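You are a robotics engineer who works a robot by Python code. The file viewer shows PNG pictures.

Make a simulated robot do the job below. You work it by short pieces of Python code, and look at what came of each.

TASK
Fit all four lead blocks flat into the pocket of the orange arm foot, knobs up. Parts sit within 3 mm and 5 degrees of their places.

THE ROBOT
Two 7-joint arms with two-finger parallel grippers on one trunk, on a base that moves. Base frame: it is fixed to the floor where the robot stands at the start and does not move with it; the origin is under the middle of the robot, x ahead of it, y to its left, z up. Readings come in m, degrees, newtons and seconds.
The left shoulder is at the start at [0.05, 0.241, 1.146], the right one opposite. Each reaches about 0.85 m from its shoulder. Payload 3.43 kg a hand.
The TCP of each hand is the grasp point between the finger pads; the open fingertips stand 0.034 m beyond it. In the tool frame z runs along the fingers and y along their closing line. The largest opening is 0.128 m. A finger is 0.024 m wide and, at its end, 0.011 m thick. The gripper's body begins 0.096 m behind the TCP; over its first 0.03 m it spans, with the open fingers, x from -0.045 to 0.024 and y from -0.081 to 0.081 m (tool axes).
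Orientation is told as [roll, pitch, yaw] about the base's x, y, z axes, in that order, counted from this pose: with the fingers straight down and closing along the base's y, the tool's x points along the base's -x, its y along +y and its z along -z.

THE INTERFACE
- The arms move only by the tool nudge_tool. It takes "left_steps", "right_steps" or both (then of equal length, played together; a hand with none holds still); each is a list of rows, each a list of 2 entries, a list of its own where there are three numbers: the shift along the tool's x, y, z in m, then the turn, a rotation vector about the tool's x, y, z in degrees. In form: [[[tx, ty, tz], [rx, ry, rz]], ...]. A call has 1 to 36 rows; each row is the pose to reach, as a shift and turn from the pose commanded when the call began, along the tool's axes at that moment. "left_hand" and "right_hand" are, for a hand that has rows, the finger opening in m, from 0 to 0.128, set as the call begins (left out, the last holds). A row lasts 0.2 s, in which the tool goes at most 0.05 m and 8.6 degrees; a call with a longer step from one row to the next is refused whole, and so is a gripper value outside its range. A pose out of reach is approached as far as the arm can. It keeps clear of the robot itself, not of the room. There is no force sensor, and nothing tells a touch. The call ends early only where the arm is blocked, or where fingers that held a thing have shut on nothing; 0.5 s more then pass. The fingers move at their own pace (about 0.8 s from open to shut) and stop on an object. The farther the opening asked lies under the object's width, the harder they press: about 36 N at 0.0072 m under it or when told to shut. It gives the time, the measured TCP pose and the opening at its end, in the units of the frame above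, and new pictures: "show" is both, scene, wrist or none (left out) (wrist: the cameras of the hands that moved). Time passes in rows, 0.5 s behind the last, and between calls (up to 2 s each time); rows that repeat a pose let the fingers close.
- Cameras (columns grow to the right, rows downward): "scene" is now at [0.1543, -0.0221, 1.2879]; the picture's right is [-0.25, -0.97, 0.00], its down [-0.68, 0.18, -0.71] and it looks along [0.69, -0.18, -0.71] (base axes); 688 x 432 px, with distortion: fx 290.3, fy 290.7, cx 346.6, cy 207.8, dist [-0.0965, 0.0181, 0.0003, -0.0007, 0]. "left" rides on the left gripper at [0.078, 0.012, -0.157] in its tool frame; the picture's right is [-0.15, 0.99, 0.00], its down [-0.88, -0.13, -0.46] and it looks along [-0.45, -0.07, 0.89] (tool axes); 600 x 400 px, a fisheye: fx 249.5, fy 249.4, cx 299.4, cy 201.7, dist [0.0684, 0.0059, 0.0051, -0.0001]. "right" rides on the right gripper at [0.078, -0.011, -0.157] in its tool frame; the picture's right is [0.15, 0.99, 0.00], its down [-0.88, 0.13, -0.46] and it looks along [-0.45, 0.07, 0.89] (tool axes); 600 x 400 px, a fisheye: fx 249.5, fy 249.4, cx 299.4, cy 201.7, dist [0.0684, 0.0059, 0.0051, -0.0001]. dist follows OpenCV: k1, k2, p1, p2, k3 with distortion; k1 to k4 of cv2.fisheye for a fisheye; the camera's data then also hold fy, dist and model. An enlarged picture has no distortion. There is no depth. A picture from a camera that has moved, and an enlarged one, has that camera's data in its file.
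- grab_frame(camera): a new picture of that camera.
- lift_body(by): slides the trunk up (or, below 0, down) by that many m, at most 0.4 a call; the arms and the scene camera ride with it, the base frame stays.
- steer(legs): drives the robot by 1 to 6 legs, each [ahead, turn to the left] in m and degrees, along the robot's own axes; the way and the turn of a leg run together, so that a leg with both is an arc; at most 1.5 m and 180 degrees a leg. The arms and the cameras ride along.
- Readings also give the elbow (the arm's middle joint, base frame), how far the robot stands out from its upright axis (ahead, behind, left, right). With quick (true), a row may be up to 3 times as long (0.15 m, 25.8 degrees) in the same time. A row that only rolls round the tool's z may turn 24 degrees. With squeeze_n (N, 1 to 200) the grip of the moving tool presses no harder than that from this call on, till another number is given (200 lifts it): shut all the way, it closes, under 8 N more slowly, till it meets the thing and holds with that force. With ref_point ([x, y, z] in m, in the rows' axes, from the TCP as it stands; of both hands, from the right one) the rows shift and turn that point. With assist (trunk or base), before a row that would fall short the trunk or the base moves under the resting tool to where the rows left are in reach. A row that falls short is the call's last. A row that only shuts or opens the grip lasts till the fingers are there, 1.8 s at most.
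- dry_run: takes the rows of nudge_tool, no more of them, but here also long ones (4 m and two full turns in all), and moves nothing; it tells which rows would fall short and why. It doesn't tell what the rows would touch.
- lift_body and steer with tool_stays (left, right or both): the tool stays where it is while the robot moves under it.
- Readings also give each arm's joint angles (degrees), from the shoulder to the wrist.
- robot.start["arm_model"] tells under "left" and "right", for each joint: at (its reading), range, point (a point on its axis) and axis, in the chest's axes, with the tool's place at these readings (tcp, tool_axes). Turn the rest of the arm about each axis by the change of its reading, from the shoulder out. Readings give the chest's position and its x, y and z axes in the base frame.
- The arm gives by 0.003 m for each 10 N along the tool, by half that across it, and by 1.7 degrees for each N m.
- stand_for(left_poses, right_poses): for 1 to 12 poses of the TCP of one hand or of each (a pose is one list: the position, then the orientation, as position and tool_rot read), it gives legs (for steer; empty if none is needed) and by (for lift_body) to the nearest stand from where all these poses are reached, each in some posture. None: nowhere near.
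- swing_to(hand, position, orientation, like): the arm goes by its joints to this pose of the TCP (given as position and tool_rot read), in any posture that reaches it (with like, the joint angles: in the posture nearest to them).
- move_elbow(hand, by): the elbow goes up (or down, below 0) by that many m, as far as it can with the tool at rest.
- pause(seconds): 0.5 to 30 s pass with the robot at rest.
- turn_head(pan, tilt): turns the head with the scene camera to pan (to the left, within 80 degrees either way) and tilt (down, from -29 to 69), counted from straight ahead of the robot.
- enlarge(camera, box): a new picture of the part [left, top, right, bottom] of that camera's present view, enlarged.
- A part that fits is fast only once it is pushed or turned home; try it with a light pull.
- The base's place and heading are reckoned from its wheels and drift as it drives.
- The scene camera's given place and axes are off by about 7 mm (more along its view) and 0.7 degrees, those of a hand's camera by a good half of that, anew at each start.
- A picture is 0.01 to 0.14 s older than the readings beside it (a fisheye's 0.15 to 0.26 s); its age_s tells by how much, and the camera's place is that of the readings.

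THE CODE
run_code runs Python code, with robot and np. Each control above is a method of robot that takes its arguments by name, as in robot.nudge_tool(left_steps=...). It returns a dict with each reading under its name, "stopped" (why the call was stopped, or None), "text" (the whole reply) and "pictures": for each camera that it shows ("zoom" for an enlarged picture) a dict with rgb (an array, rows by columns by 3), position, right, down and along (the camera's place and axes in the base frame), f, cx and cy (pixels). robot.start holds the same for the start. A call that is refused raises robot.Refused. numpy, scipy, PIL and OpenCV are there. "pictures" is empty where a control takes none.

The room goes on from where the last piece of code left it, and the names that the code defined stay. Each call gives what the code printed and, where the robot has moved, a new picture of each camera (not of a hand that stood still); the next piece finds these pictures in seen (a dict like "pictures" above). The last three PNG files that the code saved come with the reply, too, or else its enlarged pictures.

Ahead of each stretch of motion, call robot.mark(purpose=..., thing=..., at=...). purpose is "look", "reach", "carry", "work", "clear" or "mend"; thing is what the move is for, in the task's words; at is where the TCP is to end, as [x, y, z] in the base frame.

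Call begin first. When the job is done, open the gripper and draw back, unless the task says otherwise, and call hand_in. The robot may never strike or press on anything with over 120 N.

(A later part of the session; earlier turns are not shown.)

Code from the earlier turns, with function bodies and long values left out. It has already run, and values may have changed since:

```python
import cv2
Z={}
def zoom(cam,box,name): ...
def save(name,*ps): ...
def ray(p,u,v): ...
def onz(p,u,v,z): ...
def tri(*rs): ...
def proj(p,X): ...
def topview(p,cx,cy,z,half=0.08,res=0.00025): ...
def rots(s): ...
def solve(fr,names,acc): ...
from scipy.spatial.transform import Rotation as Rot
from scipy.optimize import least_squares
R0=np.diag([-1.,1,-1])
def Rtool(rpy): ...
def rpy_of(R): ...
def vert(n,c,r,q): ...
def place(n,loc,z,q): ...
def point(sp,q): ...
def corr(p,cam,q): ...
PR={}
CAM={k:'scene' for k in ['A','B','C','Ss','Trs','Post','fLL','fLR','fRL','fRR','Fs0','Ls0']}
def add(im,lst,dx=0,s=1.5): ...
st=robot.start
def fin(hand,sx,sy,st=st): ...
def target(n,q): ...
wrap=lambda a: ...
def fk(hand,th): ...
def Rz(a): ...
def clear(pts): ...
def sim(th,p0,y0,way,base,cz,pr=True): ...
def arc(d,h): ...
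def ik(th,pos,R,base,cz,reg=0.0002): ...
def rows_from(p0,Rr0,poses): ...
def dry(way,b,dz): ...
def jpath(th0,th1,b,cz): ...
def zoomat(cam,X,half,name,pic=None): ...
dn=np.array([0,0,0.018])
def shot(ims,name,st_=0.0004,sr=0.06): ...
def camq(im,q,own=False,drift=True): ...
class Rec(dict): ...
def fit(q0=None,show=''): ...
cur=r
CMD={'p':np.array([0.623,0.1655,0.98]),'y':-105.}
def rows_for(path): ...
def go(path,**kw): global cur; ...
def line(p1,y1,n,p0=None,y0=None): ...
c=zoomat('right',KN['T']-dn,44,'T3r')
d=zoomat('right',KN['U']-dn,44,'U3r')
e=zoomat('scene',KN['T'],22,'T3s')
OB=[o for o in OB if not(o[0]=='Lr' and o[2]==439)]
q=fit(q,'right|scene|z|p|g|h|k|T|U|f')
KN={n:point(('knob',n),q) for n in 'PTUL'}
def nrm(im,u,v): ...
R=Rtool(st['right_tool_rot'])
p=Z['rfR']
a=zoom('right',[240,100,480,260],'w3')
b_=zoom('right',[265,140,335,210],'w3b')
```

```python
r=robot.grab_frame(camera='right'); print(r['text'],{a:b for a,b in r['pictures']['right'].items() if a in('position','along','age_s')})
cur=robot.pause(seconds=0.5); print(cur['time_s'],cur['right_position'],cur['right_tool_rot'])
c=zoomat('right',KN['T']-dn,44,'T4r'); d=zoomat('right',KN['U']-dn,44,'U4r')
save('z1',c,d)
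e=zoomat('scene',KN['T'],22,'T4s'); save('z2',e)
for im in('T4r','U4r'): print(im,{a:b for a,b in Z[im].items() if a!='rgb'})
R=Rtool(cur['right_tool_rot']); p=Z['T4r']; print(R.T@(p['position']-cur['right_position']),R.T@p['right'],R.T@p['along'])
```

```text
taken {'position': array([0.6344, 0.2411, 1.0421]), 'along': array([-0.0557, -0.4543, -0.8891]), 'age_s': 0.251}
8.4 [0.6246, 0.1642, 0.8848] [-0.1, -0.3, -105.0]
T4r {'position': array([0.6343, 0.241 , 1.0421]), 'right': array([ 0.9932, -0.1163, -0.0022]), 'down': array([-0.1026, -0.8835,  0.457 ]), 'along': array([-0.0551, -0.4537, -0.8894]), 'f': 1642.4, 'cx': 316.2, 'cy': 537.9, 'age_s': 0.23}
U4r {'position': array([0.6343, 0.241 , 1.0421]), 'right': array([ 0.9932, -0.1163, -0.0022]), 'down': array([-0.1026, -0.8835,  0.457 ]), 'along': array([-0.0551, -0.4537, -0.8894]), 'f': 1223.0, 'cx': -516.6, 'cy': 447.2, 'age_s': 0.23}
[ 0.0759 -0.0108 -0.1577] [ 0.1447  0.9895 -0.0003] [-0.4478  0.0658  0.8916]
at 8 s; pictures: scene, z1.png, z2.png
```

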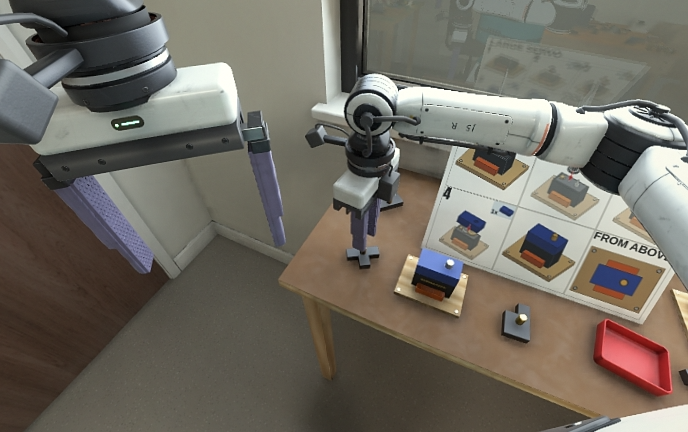

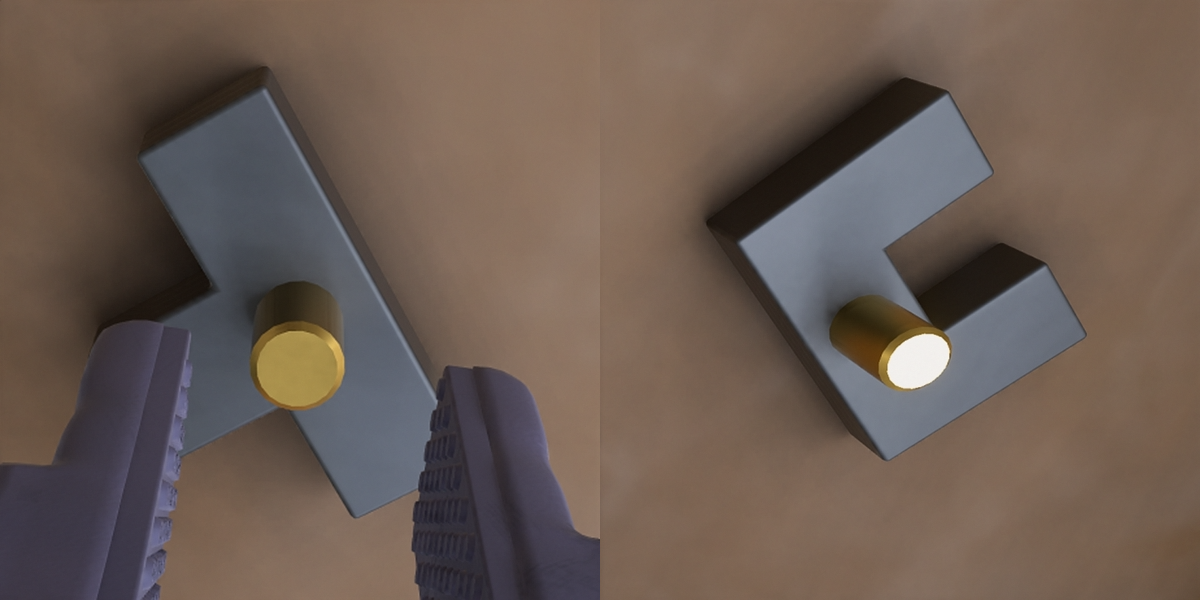

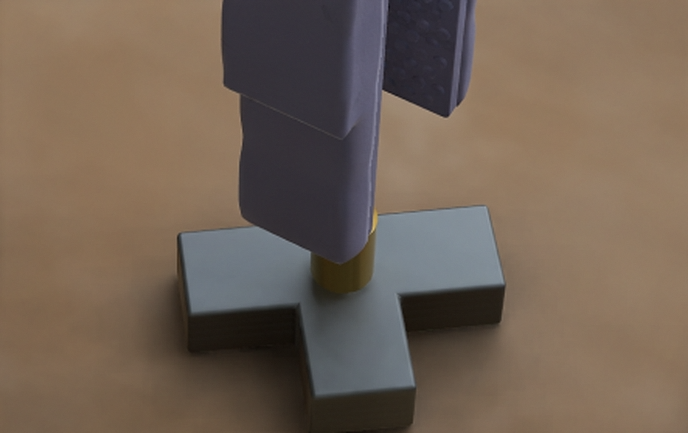

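```python
def nomcam(hand):
    s=1 if hand=='right' else -1
    rt=np.array([0.1456*s,0.9893,0]); al=np.array([-0.4497,0.0662*s,0.8907]); rt/=np.linalg.norm(rt); al-=rt*(al@rt); al/=np.linalg.norm(al)
    return dict(position=np.array([0.078,-0.0114*s,-0.157]),right=rt,down=np.cross(al,rt),along=al)
NOM={h:nomcam(h) for h in('left','right')}
def camtool(im,q): return corr({**Z[im],**NOM[CAM[im]]},CAM[im],q)
def toolpose(im,q):
    c=camq(im,q); t=camtool(im,q); M=lambda c:np.stack([c['right'],c['down'],c['along']],1)
    R=M(c)@M(t).T; return c['position']-R@t['position'],R
import re
def fit(q0=None,show=''):
    names=list(PR); idx={n:i for i,n in enumerate(names)}; mu=np.array([PR[n][0] for n in names]); sg=np.array([PR[n][1] for n in names])
    ims=sorted({o[0] for o in OB}); G={im:[o for o in OB if o[0]==im] for im in ims}
    def rim(im,q):
        c=camq(im,q); out=[]
        for _,sp,u,v,s in G[im]:
            cc=c
            if sp[0]=='fin':
                if CAM[im]=='scene': cc=camq(im,q,drift=False)
                else: cc=camtool(im,q); sp=('fin',np.zeros(3),np.eye(3))+sp[3:]
            out.append((proj(cc,point(sp,q))[0]-[u,v])/s)
        return np.concatenate(out)
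    def res(x):
        q=dict(zip(names,x)); return np.concatenate([rim(im,q) for im in ims]+[(x-mu)/sg])
    def jac(x):
        Js=[]
        for im in ims:
            q=Rec(zip(names,x)); q.used=set(); r0=rim(im,q); J=np.zeros((len(r0),len(x))); qq=dict(q)
            for n in list(q.used):
                qq[n]+=1e-6; J[:,idx[n]]=(rim(im,qq)-r0)/1e-6; qq[n]-=1e-6
            Js.append(J)
        return np.vstack(Js+[np.diag(1/sg)])
    x=np.array([(q0 or {}).get(n,PR[n][0]) for n in names],float)
    for it in range(8):
        J=jac(x); r0=res(x); sc=np.linalg.norm(J,axis=0); dx=np.linalg.lstsq(J/sc,-r0,rcond=None)[0]/sc; x=x+dx
        if np.linalg.norm(J@dx)<0.3: break
    C=np.linalg.inv(J.T@J); q=dict(zip(names,map(float,x))); sd=dict(zip(names,np.sqrt(np.diag(C)))); f=res(x)
    rs=f[:2*len(OB)].reshape(-1,2); print('rms',rs.std().round(2),it)
    for o,r_ in zip([o for im in ims for o in G[im]],rs):
        if np.abs(r_).max()>2.2: print('out',o[0],o[1][0],o[2:4],r_.round(1))
    print('priors off',[(n,round(v,1)) for n,v in zip(names,map(float,f[2*len(OB):])) if abs(v)>2])
    print(' | '.join('%s %.4f~%.4f'%(n,q[n],sd[n]) for n in names if n[0]!='_' and re.match(show,n)))
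    return q
for n in list(PR):
    if n[0]=='_': PR[n]=(0,0.0008 if n[-2]=='t' else 0.12)
shot(['T2r','U2r','S2r'],'_2r',0.006,1.0); shot(['T3r','U3r'],'_3r',0.006,0.5); shot(['T1r','P1r','F1r'],'_1r',0.002,0.3)
shot(['T4r','U4r'],'_4r',0.0008,0.12)
OB=[(o[:4]+(4,) if o[1][0]=='fin' and o[0] in('T3s','f2s') else o) for o in OB]
add('T4r',[(('knob','T'),297,367),(('top','T',0,2),264,85),(('top','T',0,1),138,158),(('top','T',1,1),217,288),(('top','T',3,1),355,519)])
add('T4r',[(fin('right',1,-1,cur),190,329),(fin('right',1,1,cur),444,366)],0,2)
add('U4r',[(('knob','U'),918,361),(('top','U',0,2),947,90),(('top','U',0,0),738,242),(('top','U',3,0),886,462),(('top','U',3,2),1088,335),(('top','U',2,2),1046,263),(('top','U',1,2),995,172),(('top','U',1,1),884,249),(('bot','U',0,0),705,223),(('bot','U',0,2),905,76),(('bot','U',2,2),1001,242)],600)
q=fit(q,'right|scene|z|p|g|h|k|T|U|f')
KN={n:point(('knob',n),q) for n in 'PTUL'}; print(KN)
tp,tR=toolpose('T4r',q); print(tp,rpy_of(tR),'knob in tool',tR.T@(KN['T']-tp))
```

```text
rms 0.53 1
priors off []
scenet0 -0.0019~0.0009 | scener0 -0.7935~0.0971 | scenet1 -0.0035~0.0010 | scener1 0.1101~0.1126 | scenet2 0.0024~0.0010 | scener2 0.4751~0.1082 | rightt0 0.0016~0.0004 | rightr0 0.0753~0.1348 | rightt1 -0.0034~0.0007 | rightr1 -0.0686~0.1179 | rightt2 0.0002~0.0009 | rightr2 0.0927~0.0942 | p 0.0219~0.0001 | g 0.0009~0.0000 | zt 0.8008~0.0012 | h 0.0131~0.0001 | k 0.0180~0.0002 | zr 0.8250~0.0016 | zf 0.8155~0.0018 | zb 0.8286~0.0016 | zs 0.8104~0.0013 | fw 0.0118~0.0001 | fx -0.0001~0.0004 | fy 0.0007~0.0001 | fz 0.0339~0.0007 | Tx 0.5826~0.0006 | Ty 0.1837~0.0006 | Ta 21.9318~0.1410 | Tkc 0.0328~0.0002 | Tkr 0.0306~0.0002 | Ux 0.7497~0.0010 | Uy 0.1589~0.0007 | Ua 35.3908~0.1492 | Ukc 0.0328~0.0002 | Ukr 0.0110~0.0002
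{'P': array([ 0.5507, -0.1266,  0.832 ]), 'T': array([0.6232, 0.1647, 0.832 ]), 'U': array([0.7776, 0.1385, 0.832 ]), 'L': array([ 0.508 , -0.4225,  0.832 ])}
[0.6243 0.1631 0.8853] [  -0.1317   -0.1395 -105.0657] knob in tool [ 0.0014 -0.0014  0.0533]
at 8 s; pictures: none, as the robot has not moved
```

```python
def rest():
    global cur
    cur=robot.pause(seconds=0.5); print('rest',cur['right_position'],cur['right_tool_rot'],cur['right_finger_gap'])
    for cam in('right','scene'): seen[cam]=robot.grab_frame(camera=cam)['pictures'][cam]
GZ=0.019 # TCP above knob top at grasp
goal=CMD['p']+(KN['T']+[0,0,GZ]-tp)
robot.mark(purpose='reach',thing='T-shaped lead block',at=[float(x) for x in goal])
go(line(goal,-105,4))
go([(goal,-105)],right_hand=0.0)
rest()
c=zoom('right',[246,135,356,245],'T5r'); CAM['T5r']='right'; e=zoomat('scene',KN['T']-dn,22,'T5s'); save('z1',c,e)
```

```text
stopped None t 9.6 cmd [0.623  0.1661 0.8507] -105.0 meas [0.623, 0.1682, 0.8518] [-0.1, -0.3, -105.0] gap 0.03 [81.2, 32.3, -88.2, 93.8, -97.5, 87.7, 17.3]
stopped None t 10.4 cmd [0.623  0.1661 0.8507] -105.0 meas [0.6232, 0.1681, 0.8518] [-0.1, -0.3, -105.0] gap 0.0123 [81.2, 32.4, -88.2, 93.8, -97.5, 87.7, 17.2]
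rest [0.6232, 0.1681, 0.8518] [-0.1, -0.3, -105.0] 0.0123
at 11 s; pictures: scene, right, z1.png
```

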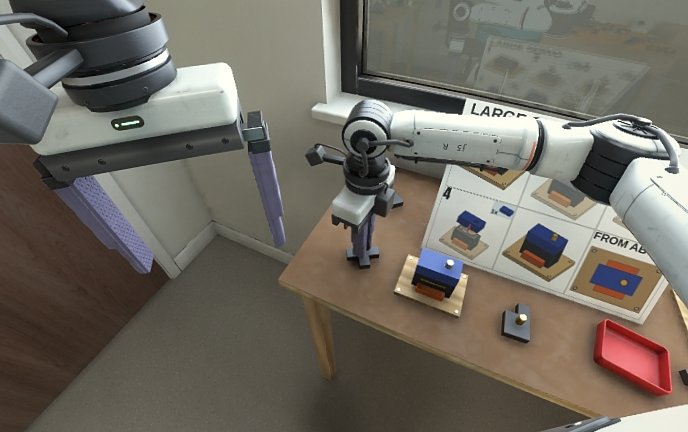

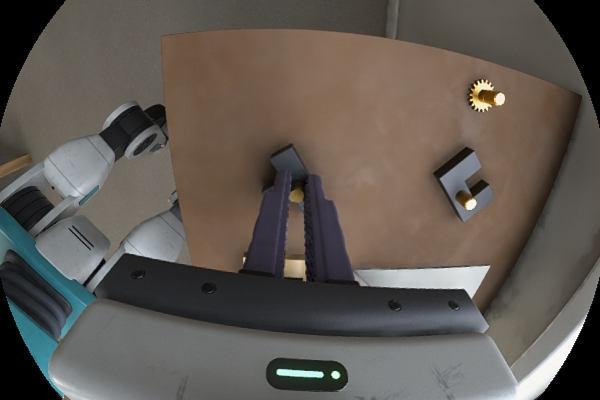

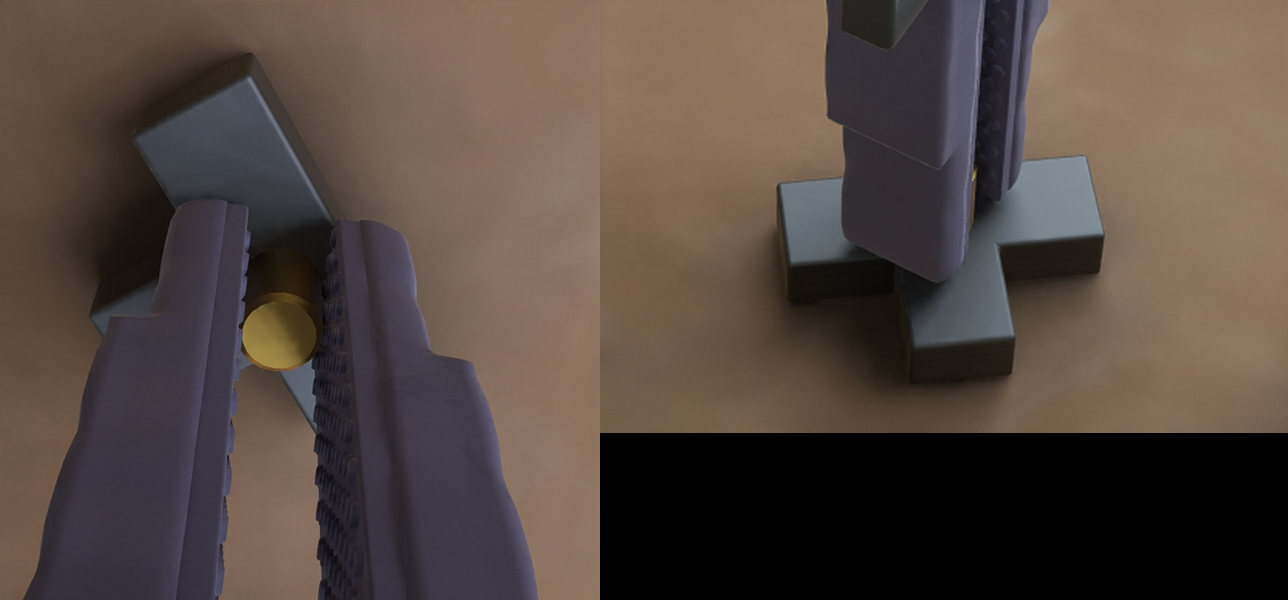

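```python
d=zoomat('right',KN['U']-dn,46,'U5r'); save('z1',d)
def inhand(im,n,obs,dx=0,tilt=0.5,z0=None):
    # pose of block in tool frame: knob top position, yaw relative to tool yaw, tilts
    c=camtool(im,q); kn=np.array([q[n+'kc'],q[n+'kr']])
    def loc(sp):
        if sp[0]=='knob': return np.zeros(3)
        v=vert(n,sp[1],sp[2],q)-kn; return np.array([v[1],-v[0],-q['k']-(q['h'] if sp[0]=='bot' else 0)])
    Ls=np.array([loc(o[0]) for o in obs]); uv=np.array([[o[1]-dx,o[2]] for o in obs])
    def f(x):
        R=Rot.from_euler('zyx',[x[3],x[4],x[5]],degrees=True).as_matrix()
        X=(Ls@R.T+x[:3])@R0
        return np.r_[((proj(c,X)-uv)/1.2).ravel(),x[4:]/tilt,(x[2]+(z0 or GZ))/0.001]
    s=least_squares(f,[0,0,-GZ,q[n+'a']-PICKY[n],0,0],x_scale=[.001]*3+[1]*3)
    print('in hand (yaw-0 base axes)',s.x,'res',s.fun.round(1)); return s.x
PICKY={'T':-105}
HT=inhand('T5r','T',[(('knob',),280,335),(('top',0,2),249,75),(('top',0,1),131,139),(('top',1,0),89,319),(('bot',0,2),250,52)]); print(q['Ta']+105)
```

```text
in hand (yaw-0 base axes) [  0.0018   0.0001  -0.0186 127.2953   0.0571  -0.0983] res [ 0.3  0.2 -0.9 -0.4  0.6 -0.  -0.1 -0.4  0.2  0.6  0.1 -0.2  0.4]
126.93175747513934
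at 11 s; pictures: z1.png
```

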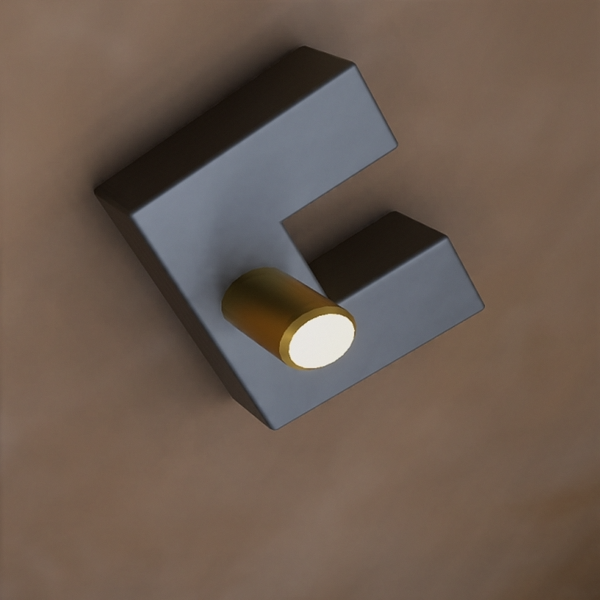

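```python
shot(['U5r','T5r'],'_5r',0.0008,0.12)
add('U5r',[(('knob','U'),321,341),(('top','U',0,2),354,63),(('top','U',0,0),131,216),(('top','U',3,0),273,431),(('top','U',3,2),486,306),(('top','U',2,2),447,236),(('top','U',1,2),399,146),(('top','U',1,1),281,222),(('bot','U',0,0),93,191),(('bot','U',0,2),304,44),(('bot','U',2,2),395,210)])
from scipy.interpolate import BSpline
def spline(ctrl,y1,n,ya=0.1,yb=0.95):
    c=np.array([CMD['p']]+[np.array(x,float) for x in ctrl]); k=min(3,len(c)-1)
    t=np.r_[[0]*k,np.linspace(0,1,len(c)-k+1),[1]*k]; P=BSpline(t,c,k)(np.linspace(0,1,600))
    L=np.r_[0,np.cumsum(np.linalg.norm(np.diff(P,axis=0),axis=1))]
    def trap(u,ra):
        tt=np.linspace(0,1,400); v=np.minimum(1,np.minimum(tt,1-tt)/ra); s=np.cumsum(v); return np.interp(u,tt,(s-s[0])/(s[-1]-s[0]))
    u=np.linspace(0,1,n+1)[1:]; s=trap(u,0.25); ys=trap(np.clip((u-ya)/(yb-ya),0,1),0.12)
    path=[(np.array([np.interp(a*L[-1],L,P[:,i]) for i in range(3)]),CMD['y']+(y1-CMD['y'])*w) for a,w in zip(s,ys)]
    pp=np.array([CMD['p']]+[p for p,_ in path]); print('max step',np.linalg.norm(np.diff(pp,axis=0),axis=1).max().round(4),np.abs(np.diff([CMD['y']]+[y for _,y in path])).max().round(2))
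    return path
def place_pose(n,H):
    t,a=target(n,q); y=a-H[3]; return t-Rz(y)@H[:3],y
pT,yT=place_pose('T',HT); print(pT,yT)
path=spline([[0.623,0.166,0.93],[0.615,0.15,0.985],[0.595,-0.05,0.985],[0.56,-0.3,0.955],[0.57,-0.48,0.94],[pT[0],pT[1],0.905]],yT,26)
for p,y in path: print(p.round(3),round(y,1))
print(robot.dry_run(right_steps=rows_for(path))['text'])
```

```text
[ 0.5953 -0.5446  0.8652] -46.70547864398347
max step 0.042 3.0
[0.623 0.166 0.854] -105.0
[0.623 0.166 0.864] -105.0
[0.623 0.166 0.88 ] -104.9
[0.622 0.164 0.903] -103.8
[0.621 0.159 0.932] -101.7
[0.617 0.14  0.961] -98.7
[0.611 0.102 0.977] -95.7
[0.606 0.061 0.982] -92.7
[0.602 0.019 0.983] -89.7
[ 0.597 -0.023  0.982] -86.7
[ 0.592 -0.064  0.98 ] -83.7
[ 0.587 -0.106  0.976] -80.7
[ 0.582 -0.148  0.972] -77.7
[ 0.577 -0.189  0.968] -74.7
[ 0.573 -0.231  0.964] -71.7
[ 0.57  -0.272  0.959] -68.7
[ 0.568 -0.314  0.955] -65.7
[ 0.567 -0.356  0.951] -62.7
[ 0.569 -0.398  0.946] -59.7
[ 0.572 -0.438  0.939] -56.7
[ 0.576 -0.472  0.932] -53.7
[ 0.582 -0.5    0.924] -50.7
[ 0.587 -0.52   0.917] -48.3
[ 0.591 -0.534  0.91 ] -47.0
[ 0.594 -0.542  0.906] -46.7
[ 0.595 -0.545  0.905] -46.7
every row is in reach
at 11 s; pictures: scene
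```

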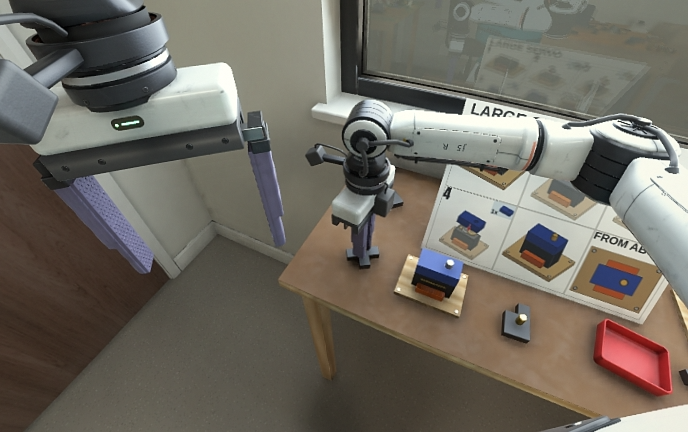

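```python
robot.mark(purpose='carry',thing='T-shaped lead block',at=[float(x) for x in pT])
go(path); rest()
c=zoom('right',[246,135,356,245],'T6r'); CAM['T6r']='right'
d=zoomat('right',place('F',[0.055,0.044],0.825,q),95,'F6r'); save('z1',c,d)
```

```text
stopped stopped in row 8 (right hand): the held thing left the tool; the commanded pose is now the measured one t 13.0 cmd [ 0.5953 -0.5446  0.905 ] -46.71 meas [0.6055, 0.072, 0.9818] [0.1, 0.2, -93.7] gap 0.0 [92.9, 49.5, -79.8, 112.2, -83.4, 100.7, 7.9]
rest [0.6054, 0.072, 0.9818] [0.0, 0.1, -93.7] 0.0
at 13 s; pictures: scene, right, z1.png
```

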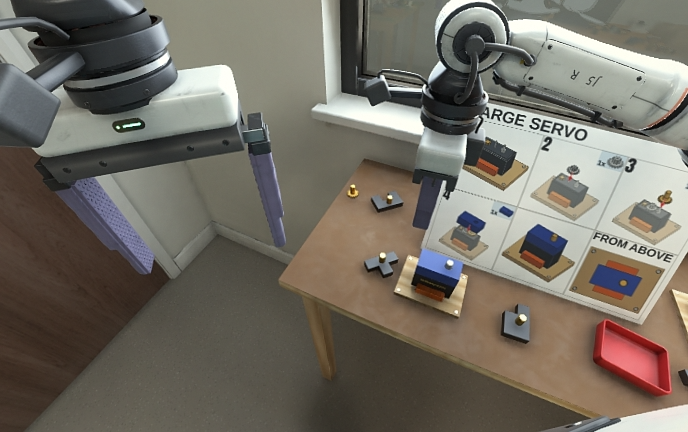

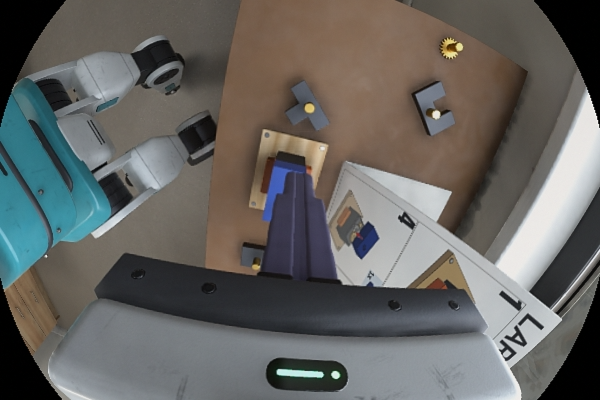

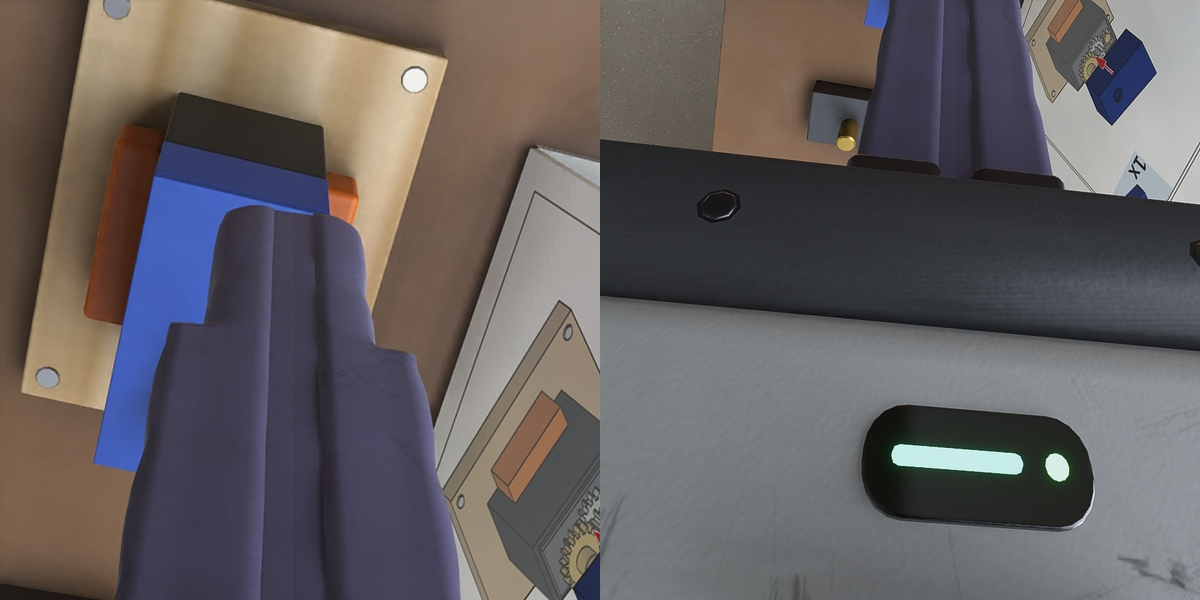

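```python
CMD['p']=np.array(cur['right_position']); CMD['y']=cur['right_tool_rot'][2]
def go(path,**kw):
    global cur
    r=robot.nudge_tool(right_steps=rows_for(path),**kw); cur=r
    if r['stopped']: CMD['p']=np.array(r['right_position']); CMD['y']=CMD['y']+wrap(r['right_tool_rot'][2]-CMD['y'])
    else: CMD['p']=np.array(path[-1][0],float); CMD['y']=float(path[-1][1])
    print('stopped',r['stopped'],'t',r['time_s'],'cmd',CMD['p'],round(CMD['y'],2),'meas',r['right_position'],r['right_tool_rot'],'gap',r['right_finger_gap'],r['right_joint angles'])
    return r
c=zoom('right',[272,69,344,141],'T6'); CAM['T6']='right'; d=zoomat('right',KN['U']-dn,36,'U6r'); save('z1',c,d)
e=zoom('scene',[346,240,416,284],'T6s'); CAM['T6s']='scene'; f=zoom('scene',[385,240,480,322],'S6s'); save('z2',e,f)
```

```text
at 13 s; pictures: z1.png, z2.png
```

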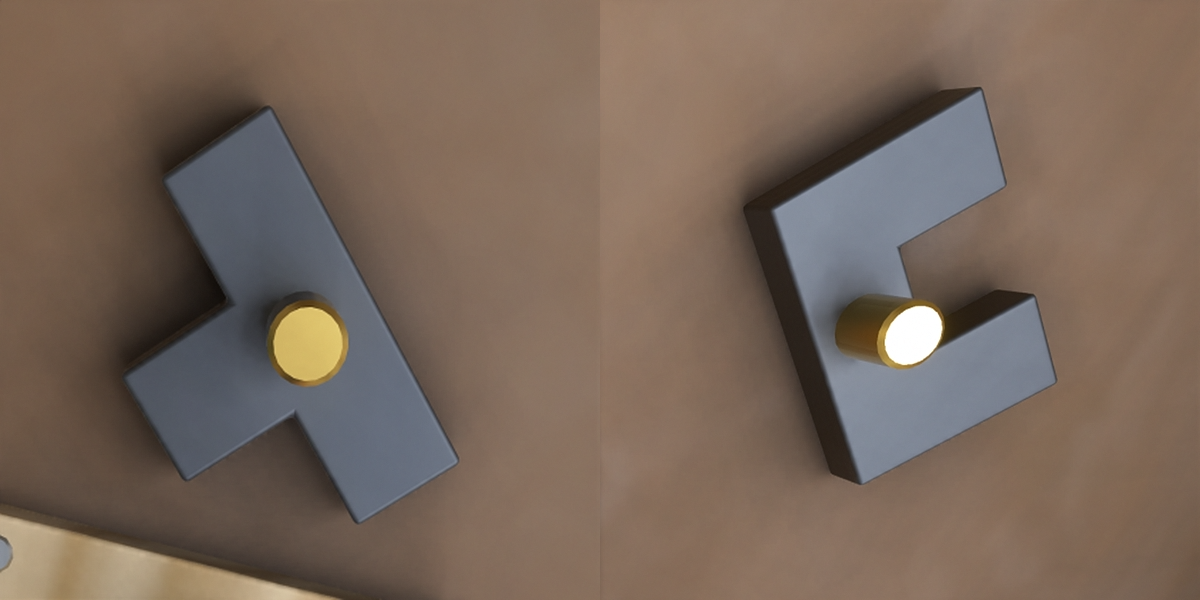

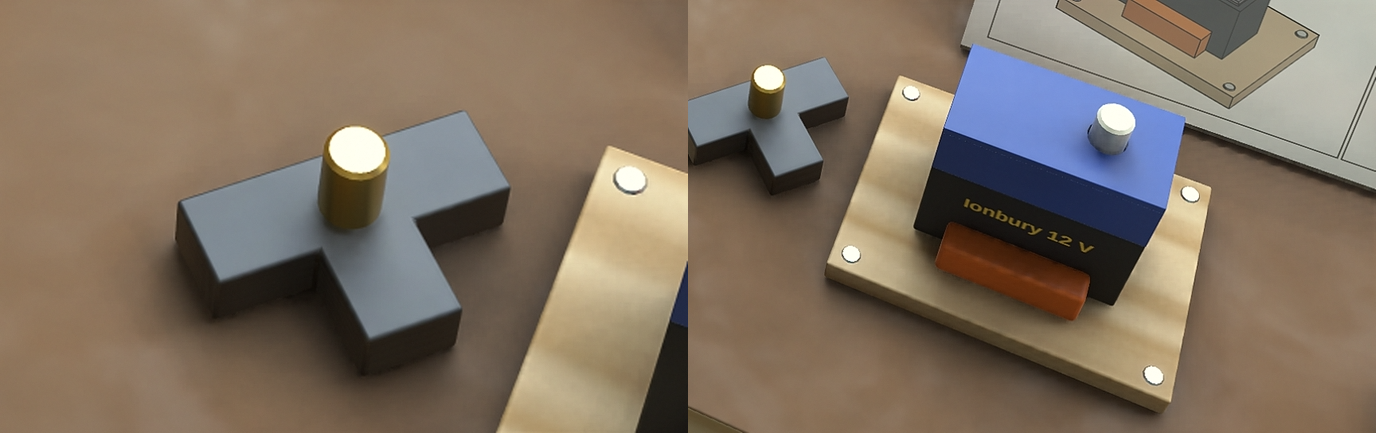

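```python
shot(['T6','U6r','T6r'],'_6r',0.0008,0.12); CAM['S6s']='scene'; shot(['T6s','S6s'],'_6s',0.0008,0.12)
PR.update(Tbx=(0.59,1),Tby=(0.14,1),Tba=(33,100))
add('T6',[(('knob','Tb'),307,343),(('top','Tb',0,2),270,106),(('top','Tb',0,1),163,182),(('top','Tb',1,1),232,304),(('top','Tb',1,0),123,378),(('top','Tb',2,0),186,482),(('top','Tb',2,1),296,410),(('top','Tb',3,1),358,525),(('top','Tb',3,2),460,461)])
add('U6r',[(('knob','U'),913,335),(('top','U',0,2),981,86),(('top','U',0,0),773,209),(('top','U',3,0),862,485),(('top','U',3,2),1058,381),(('top','U',2,2),1034,293),(('top','U',1,2),1007,185),(('top','U',1,1),898,247)],600)
add('T6r',[(('screw','s2'),47,377)])
add('T6s',[(('knob','Tb'),357,150),(('top','Tb',0,2),179,201),(('top','Tb',0,1),217,283),(('top','Tb',1,1),322,247),(('top','Tb',1,0),367,342),(('top','Tb',2,0),461,308),(('top','Tb',2,1),413,218),(('top','Tb',3,1),511,186),(('top','Tb',3,2),465,110),(('bot','Tb',1,0),363,377)])
add('S6s',[(('screw','s1'),851,254),(('screw','s2'),1154,375),(('screw','s3'),1190,194)],688)
q=fit(q,'right|z|p|g|h|k|T|U')
K=point(('knob','Tb'),q); print(K)
robot.mark(purpose='mend',thing='T-shaped lead block',at=[float(K[0]),float(K[1]),float(K[2]+0.0175)])
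go(spline([[K[0]-0.002,K[1]-0.01,0.95],[K[0],K[1],0.92],[K[0],K[1],0.875]],-94,7),right_hand=0.03); rest()
c=zoomat('right',K-dn,46,'T7r'); d=zoomat('right',KN['U']-dn,46,'U7r'); save('z1',c,d)
```

```text
rms 0.54 2
priors off []
rightt0 0.0016~0.0004 | rightr0 0.0666~0.1179 | rightt1 -0.0034~0.0006 | rightr1 -0.0725~0.1045 | rightt2 -0.0001~0.0009 | rightr2 0.1127~0.0904 | p 0.0219~0.0001 | g 0.0009~0.0000 | zt 0.8008~0.0011 | h 0.0131~0.0001 | k 0.0181~0.0002 | zr 0.8249~0.0015 | zf 0.8154~0.0017 | zb 0.8286~0.0015 | zs 0.8104~0.0012 | Tx 0.5823~0.0005 | Ty 0.1837~0.0005 | Ta 21.9885~0.1344 | Tkc 0.0327~0.0001 | Tkr 0.0306~0.0001 | Ux 0.7494~0.0007 | Uy 0.1591~0.0006 | Ua 35.4834~0.1316 | Ukc 0.0328~0.0002 | Ukr 0.0109~0.0001 | Tbx 0.5701~0.0005 | Tby 0.1328~0.0006 | Tba 36.1532~0.1789
[0.6142 0.1245 0.8319]
max step 0.0238 0.06
stopped None t 15.3 cmd [0.6142 0.1245 0.875 ] -94.0 meas [0.6133, 0.1262, 0.8753] [0.0, 0.1, -93.7] gap 0.0301 [82.3, 40.3, -86.4, 103.8, -95.9, 90.1, 7.7]
rest [0.6133, 0.1263, 0.8751] [0.0, 0.1, -93.7] 0.0301
at 16 s; pictures: scene, right, z1.png
```

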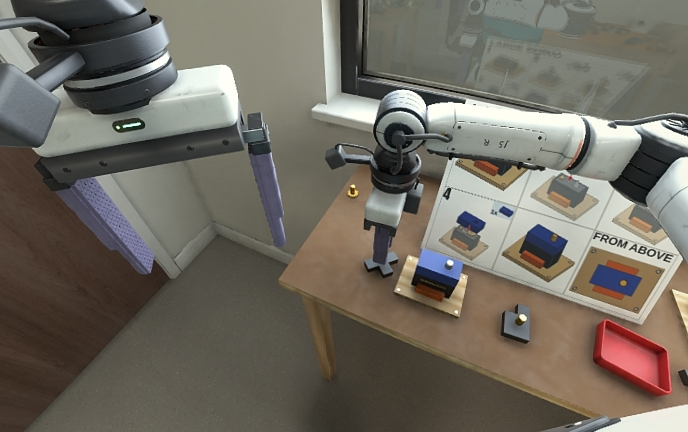

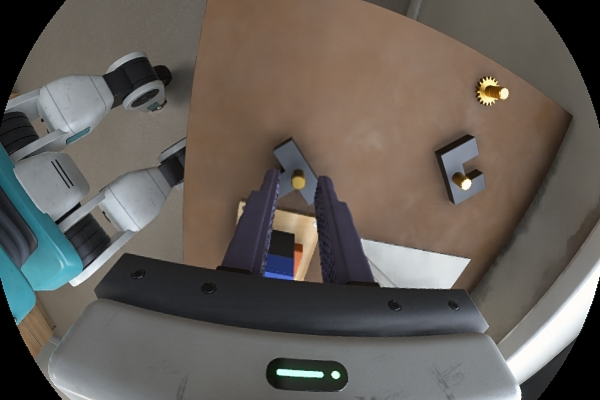

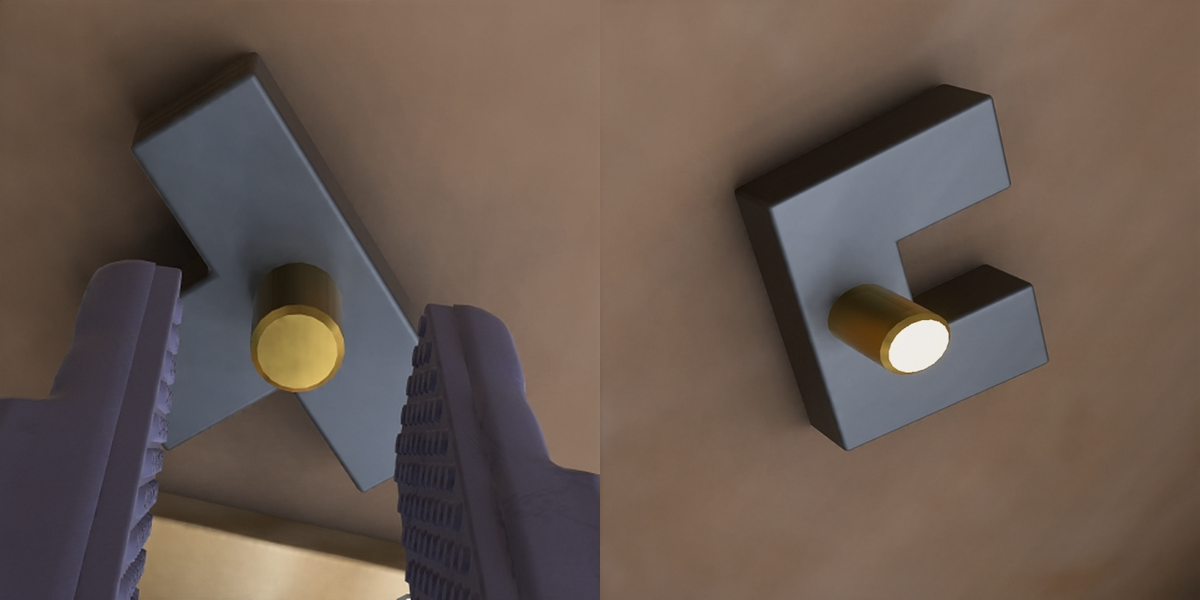

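```python
shot(['T7r','U7r'],'_7r',0.0008,0.12)
add('T7r',[(('knob','Tb'),297,351),(('top','Tb',0,2),251,73),(('top','Tb',0,1),130,150),(('top','Tb',1,1),214,274),(('top','Tb',3,1),363,493)])
add('U7r',[(('knob','U'),918,345),(('top','U',0,2),991,95),(('top','U',0,0),771,208),(('top','U',3,0),847,451),(('top','U',3,2),1050,361),(('top','U',2,2),1032,284),(('top','U',1,2),1012,185),(('top','U',1,1),896,241)],600)
q=fit(q,'z|Tb'); K=point(('knob','Tb'),q)
tp,tR=toolpose('T7r',q); print(tp,rpy_of(tR),'knob in tool',tR.T@(K-tp))
GZ=0.0175
goal=CMD['p']+(K+[0,0,GZ]-tp); print(goal)
assert np.linalg.norm(goal[:2]-CMD['p'][:2])<0.004
go(line(goal,CMD['y'],4))
go([(goal,CMD['y'])],right_hand=0.0,squeeze_n=200); rest()
c=zoom('right',[246,135,356,245],'T8a'); CAM['T8a']='right'
go(line(goal+[0,0,0.01],CMD['y'],3)); rest()
d=zoom('right',[246,135,356,245],'T8b'); CAM['T8b']='right'
rest(); e=zoom('right',[246,135,356,245],'T8c'); CAM['T8c']='right'
save('z1',c,d); f=zoom('scene',[346,236,416,280],'T8s'); save('z2',e,f)
```

```text
rms 0.54 1
priors off []
zt 0.8009~0.0011 | zr 0.8251~0.0015 | zf 0.8156~0.0017 | zb 0.8288~0.0015 | zs 0.8106~0.0011 | Tbx 0.5699~0.0004 | Tby 0.1329~0.0005 | Tba 36.2147~0.1603
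[0.6132 0.1257 0.8751] [ -0.008   -0.1054 -93.584 ] knob in tool [-0.001   0.0008  0.043 ]
[0.6149 0.1233 0.8495]
stopped None t 17.0 cmd [0.6149 0.1233 0.8495] -94.0 meas [0.6147, 0.1242, 0.8506] [-0.1, -0.1, -94.1] gap 0.0301 [79.8, 40.5, -87.7, 103.1, -98.5, 87.5, 7.6]
stopped None t 17.7 cmd [0.6149 0.1233 0.8495] -94.0 meas [0.6145, 0.1246, 0.8506] [-0.1, 0.0, -94.1] gap 0.0124 [79.8, 40.4, -87.7, 103.1, -98.5, 87.5, 7.6]
rest [0.6145, 0.1246, 0.8506] [0.0, 0.0, -94.1] 0.0125
stopped None t 19.2 cmd [0.6149 0.1233 0.8595] -94.0 meas [0.615, 0.1244, 0.8612] [0.0, -0.1, -94.1] gap 0.0125 [80.7, 40.6, -87.0, 103.6, -97.5, 88.6, 7.8]
rest [0.6151, 0.1243, 0.8609] [-0.1, -0.1, -94.1] 0.0125
rest [0.615, 0.1243, 0.8608] [-0.1, -0.1, -94.1] 0.0125
at 20 s; pictures: scene, right, z1.png, z2.png
```

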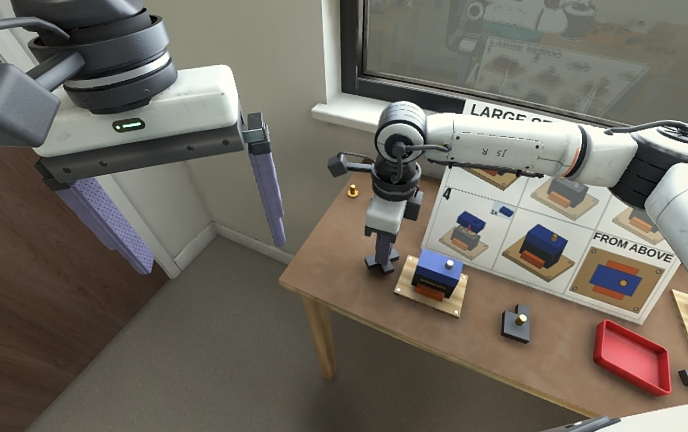

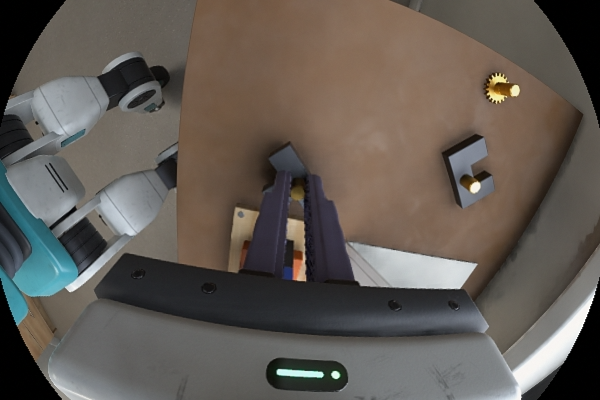

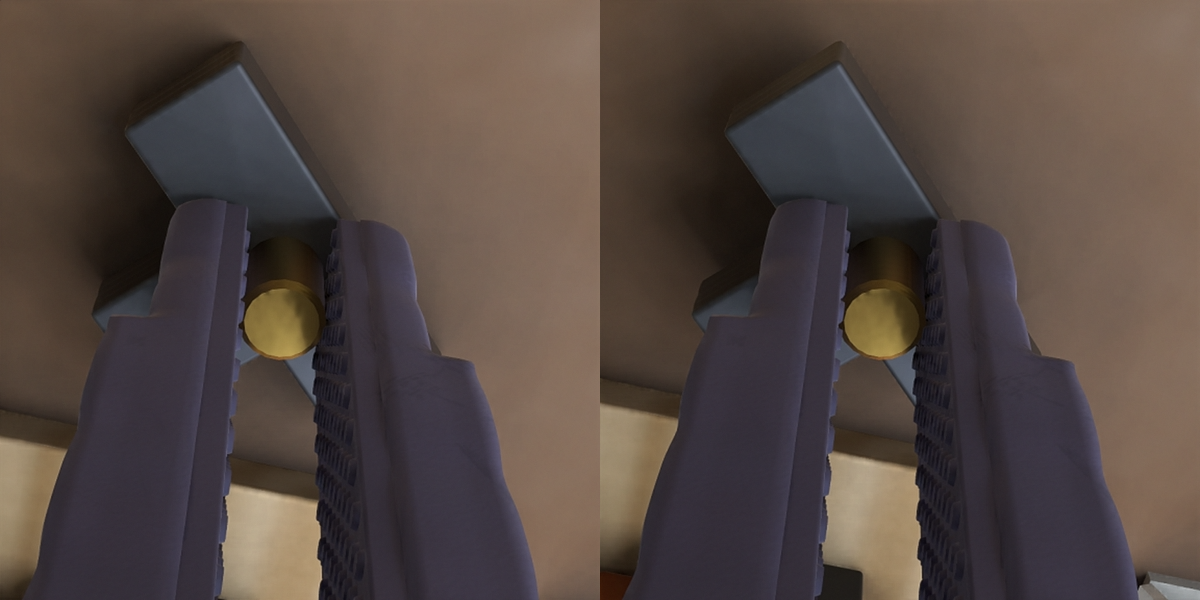

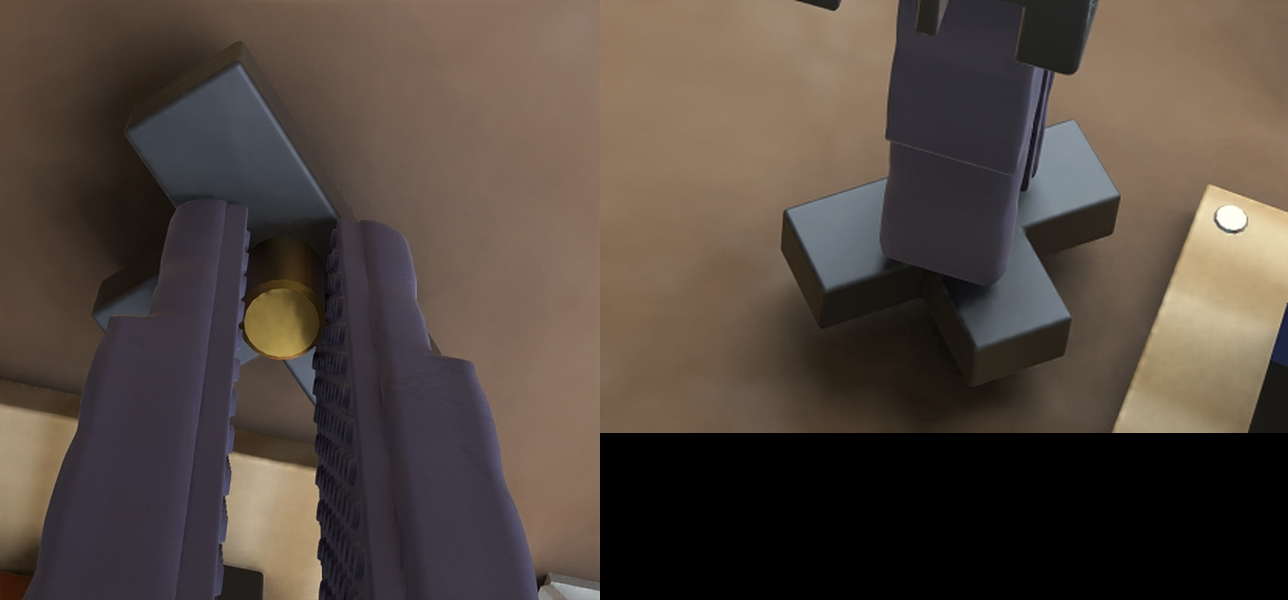

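```python
PICKY['T']=-108
HT=inhand('T8c','T',[(('knob',),282,323),(('top',0,2),239,62),(('top',0,1),124,133),(('top',1,0),92,316),(('bot',0,2),241,40)],z0=0.018)
pT,yT=place_pose('T',HT); print(pT,yT)
path=spline([[0.615,0.124,0.92],[0.612,0.11,0.962],[0.595,-0.05,0.96],[0.56,-0.3,0.925],[0.57,-0.48,0.915],[pT[0],pT[1],0.9]],yT,34)
print(np.array([p for p,y in path])[3:18].round(3))
robot.mark(purpose='carry',thing='T-shaped lead block',at=[float(x) for x in pT])
go(path); rest()
c=zoom('right',[246,135,356,245],'T9r'); CAM['T9r']='right'
d=zoomat('right',place('F',[0.055,0.044],0.825,q),95,'F9r'); save('z1',c,d)
```

```text
in hand (yaw-0 base axes) [ -0.0007   0.0001  -0.0175 130.1274   0.1362  -0.077 ] res [ 0.1 -0.  -0.7 -0.2  0.7 -0.2 -0.2 -0.1  0.1  0.5  0.3 -0.2  0.5]
[ 0.5974 -0.5461  0.8643] -49.46613592419358
max step 0.0294 1.75
[[ 0.615  0.123  0.888]
 [ 0.615  0.122  0.903]
 [ 0.614  0.117  0.922]
 [ 0.612  0.105  0.941]
 [ 0.609  0.082  0.953]
 [ 0.606  0.054  0.957]
 [ 0.603  0.025  0.959]
 [ 0.599 -0.004  0.959]
 [ 0.596 -0.034  0.957]
 [ 0.592 -0.063  0.955]
 [ 0.589 -0.092  0.952]
 [ 0.585 -0.121  0.949]
 [ 0.581 -0.15   0.945]
 [ 0.578 -0.179  0.942]
 [ 0.575 -0.208  0.939]]
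stopped None t 27.3 cmd [ 0.5974 -0.5461  0.9   ] -49.47 meas [0.5992, -0.5443, 0.8985] [-0.1, 0.0, -49.6] gap 0.0125 [88.8, 123.6, -91.9, 78.9, -88.9, 87.4, -144.5]
rest [0.5991, -0.5443, 0.8986] [-0.1, 0.0, -49.6] 0.0125
at 28 s; pictures: scene, right, z1.png
```

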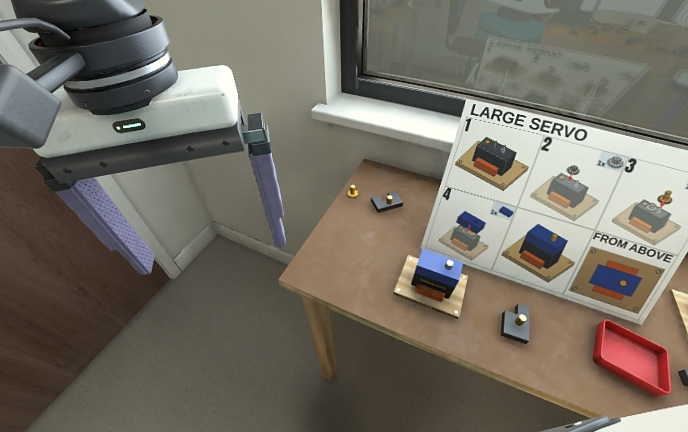

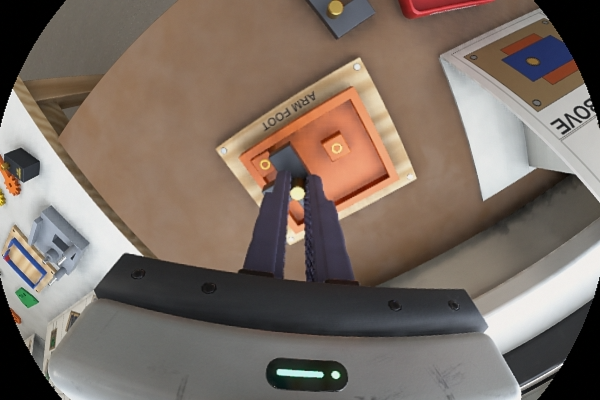

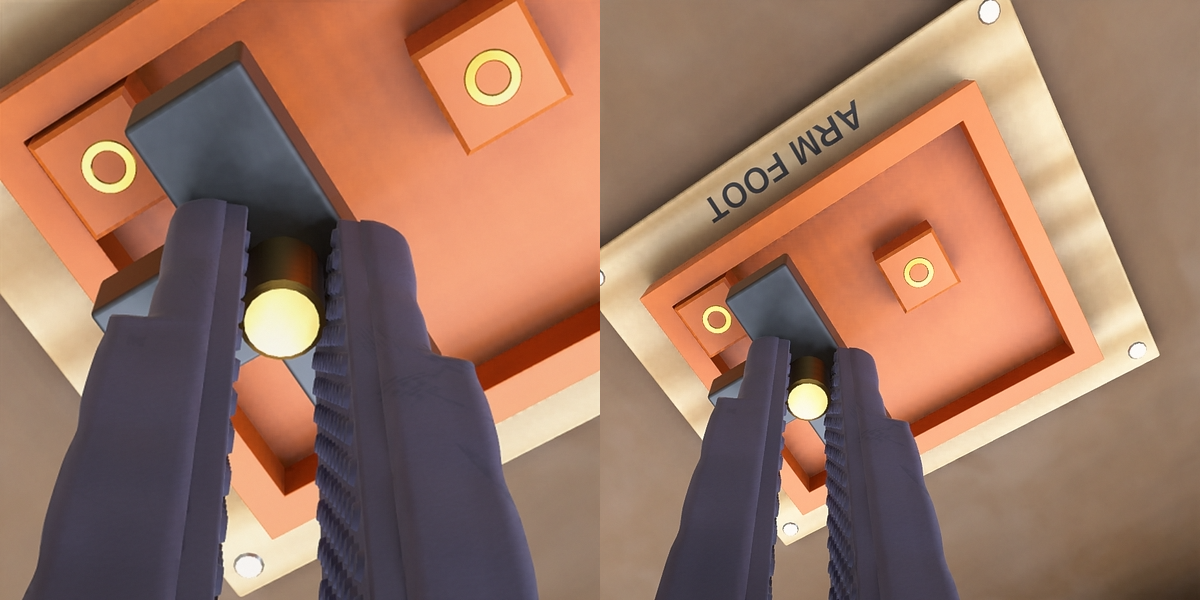

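```python
def overlay(im,sps,shotq=None):
    img=np.ascontiguousarray(Z[im]['rgb']).astype('uint8').copy(); c=camq(im,q)
    for sp in sps:
        u,v=proj(c,point(sp,q))[0]
        if 0<=u<img.shape[1] and 0<=v<img.shape[0]: cv2.circle(img,(int(round(u*16)),int(round(v*16))),48,(0,255,0),1,cv2.LINE_AA,4)
    return {'rgb':img}
def zr(box,name): CAM[name]='right'; return zoom('right',box,name)
a=zr([300,55,410,165],'F9a'); b_=zr([315,115,425,225],'F9b'); save('z1',a,b_)
a=zr([212,120,302,210],'F9c'); b_=zr([295,0,385,90],'L9'); save('z2',a,b_)
```

```text
at 28 s; pictures: z1.png, z2.png
```

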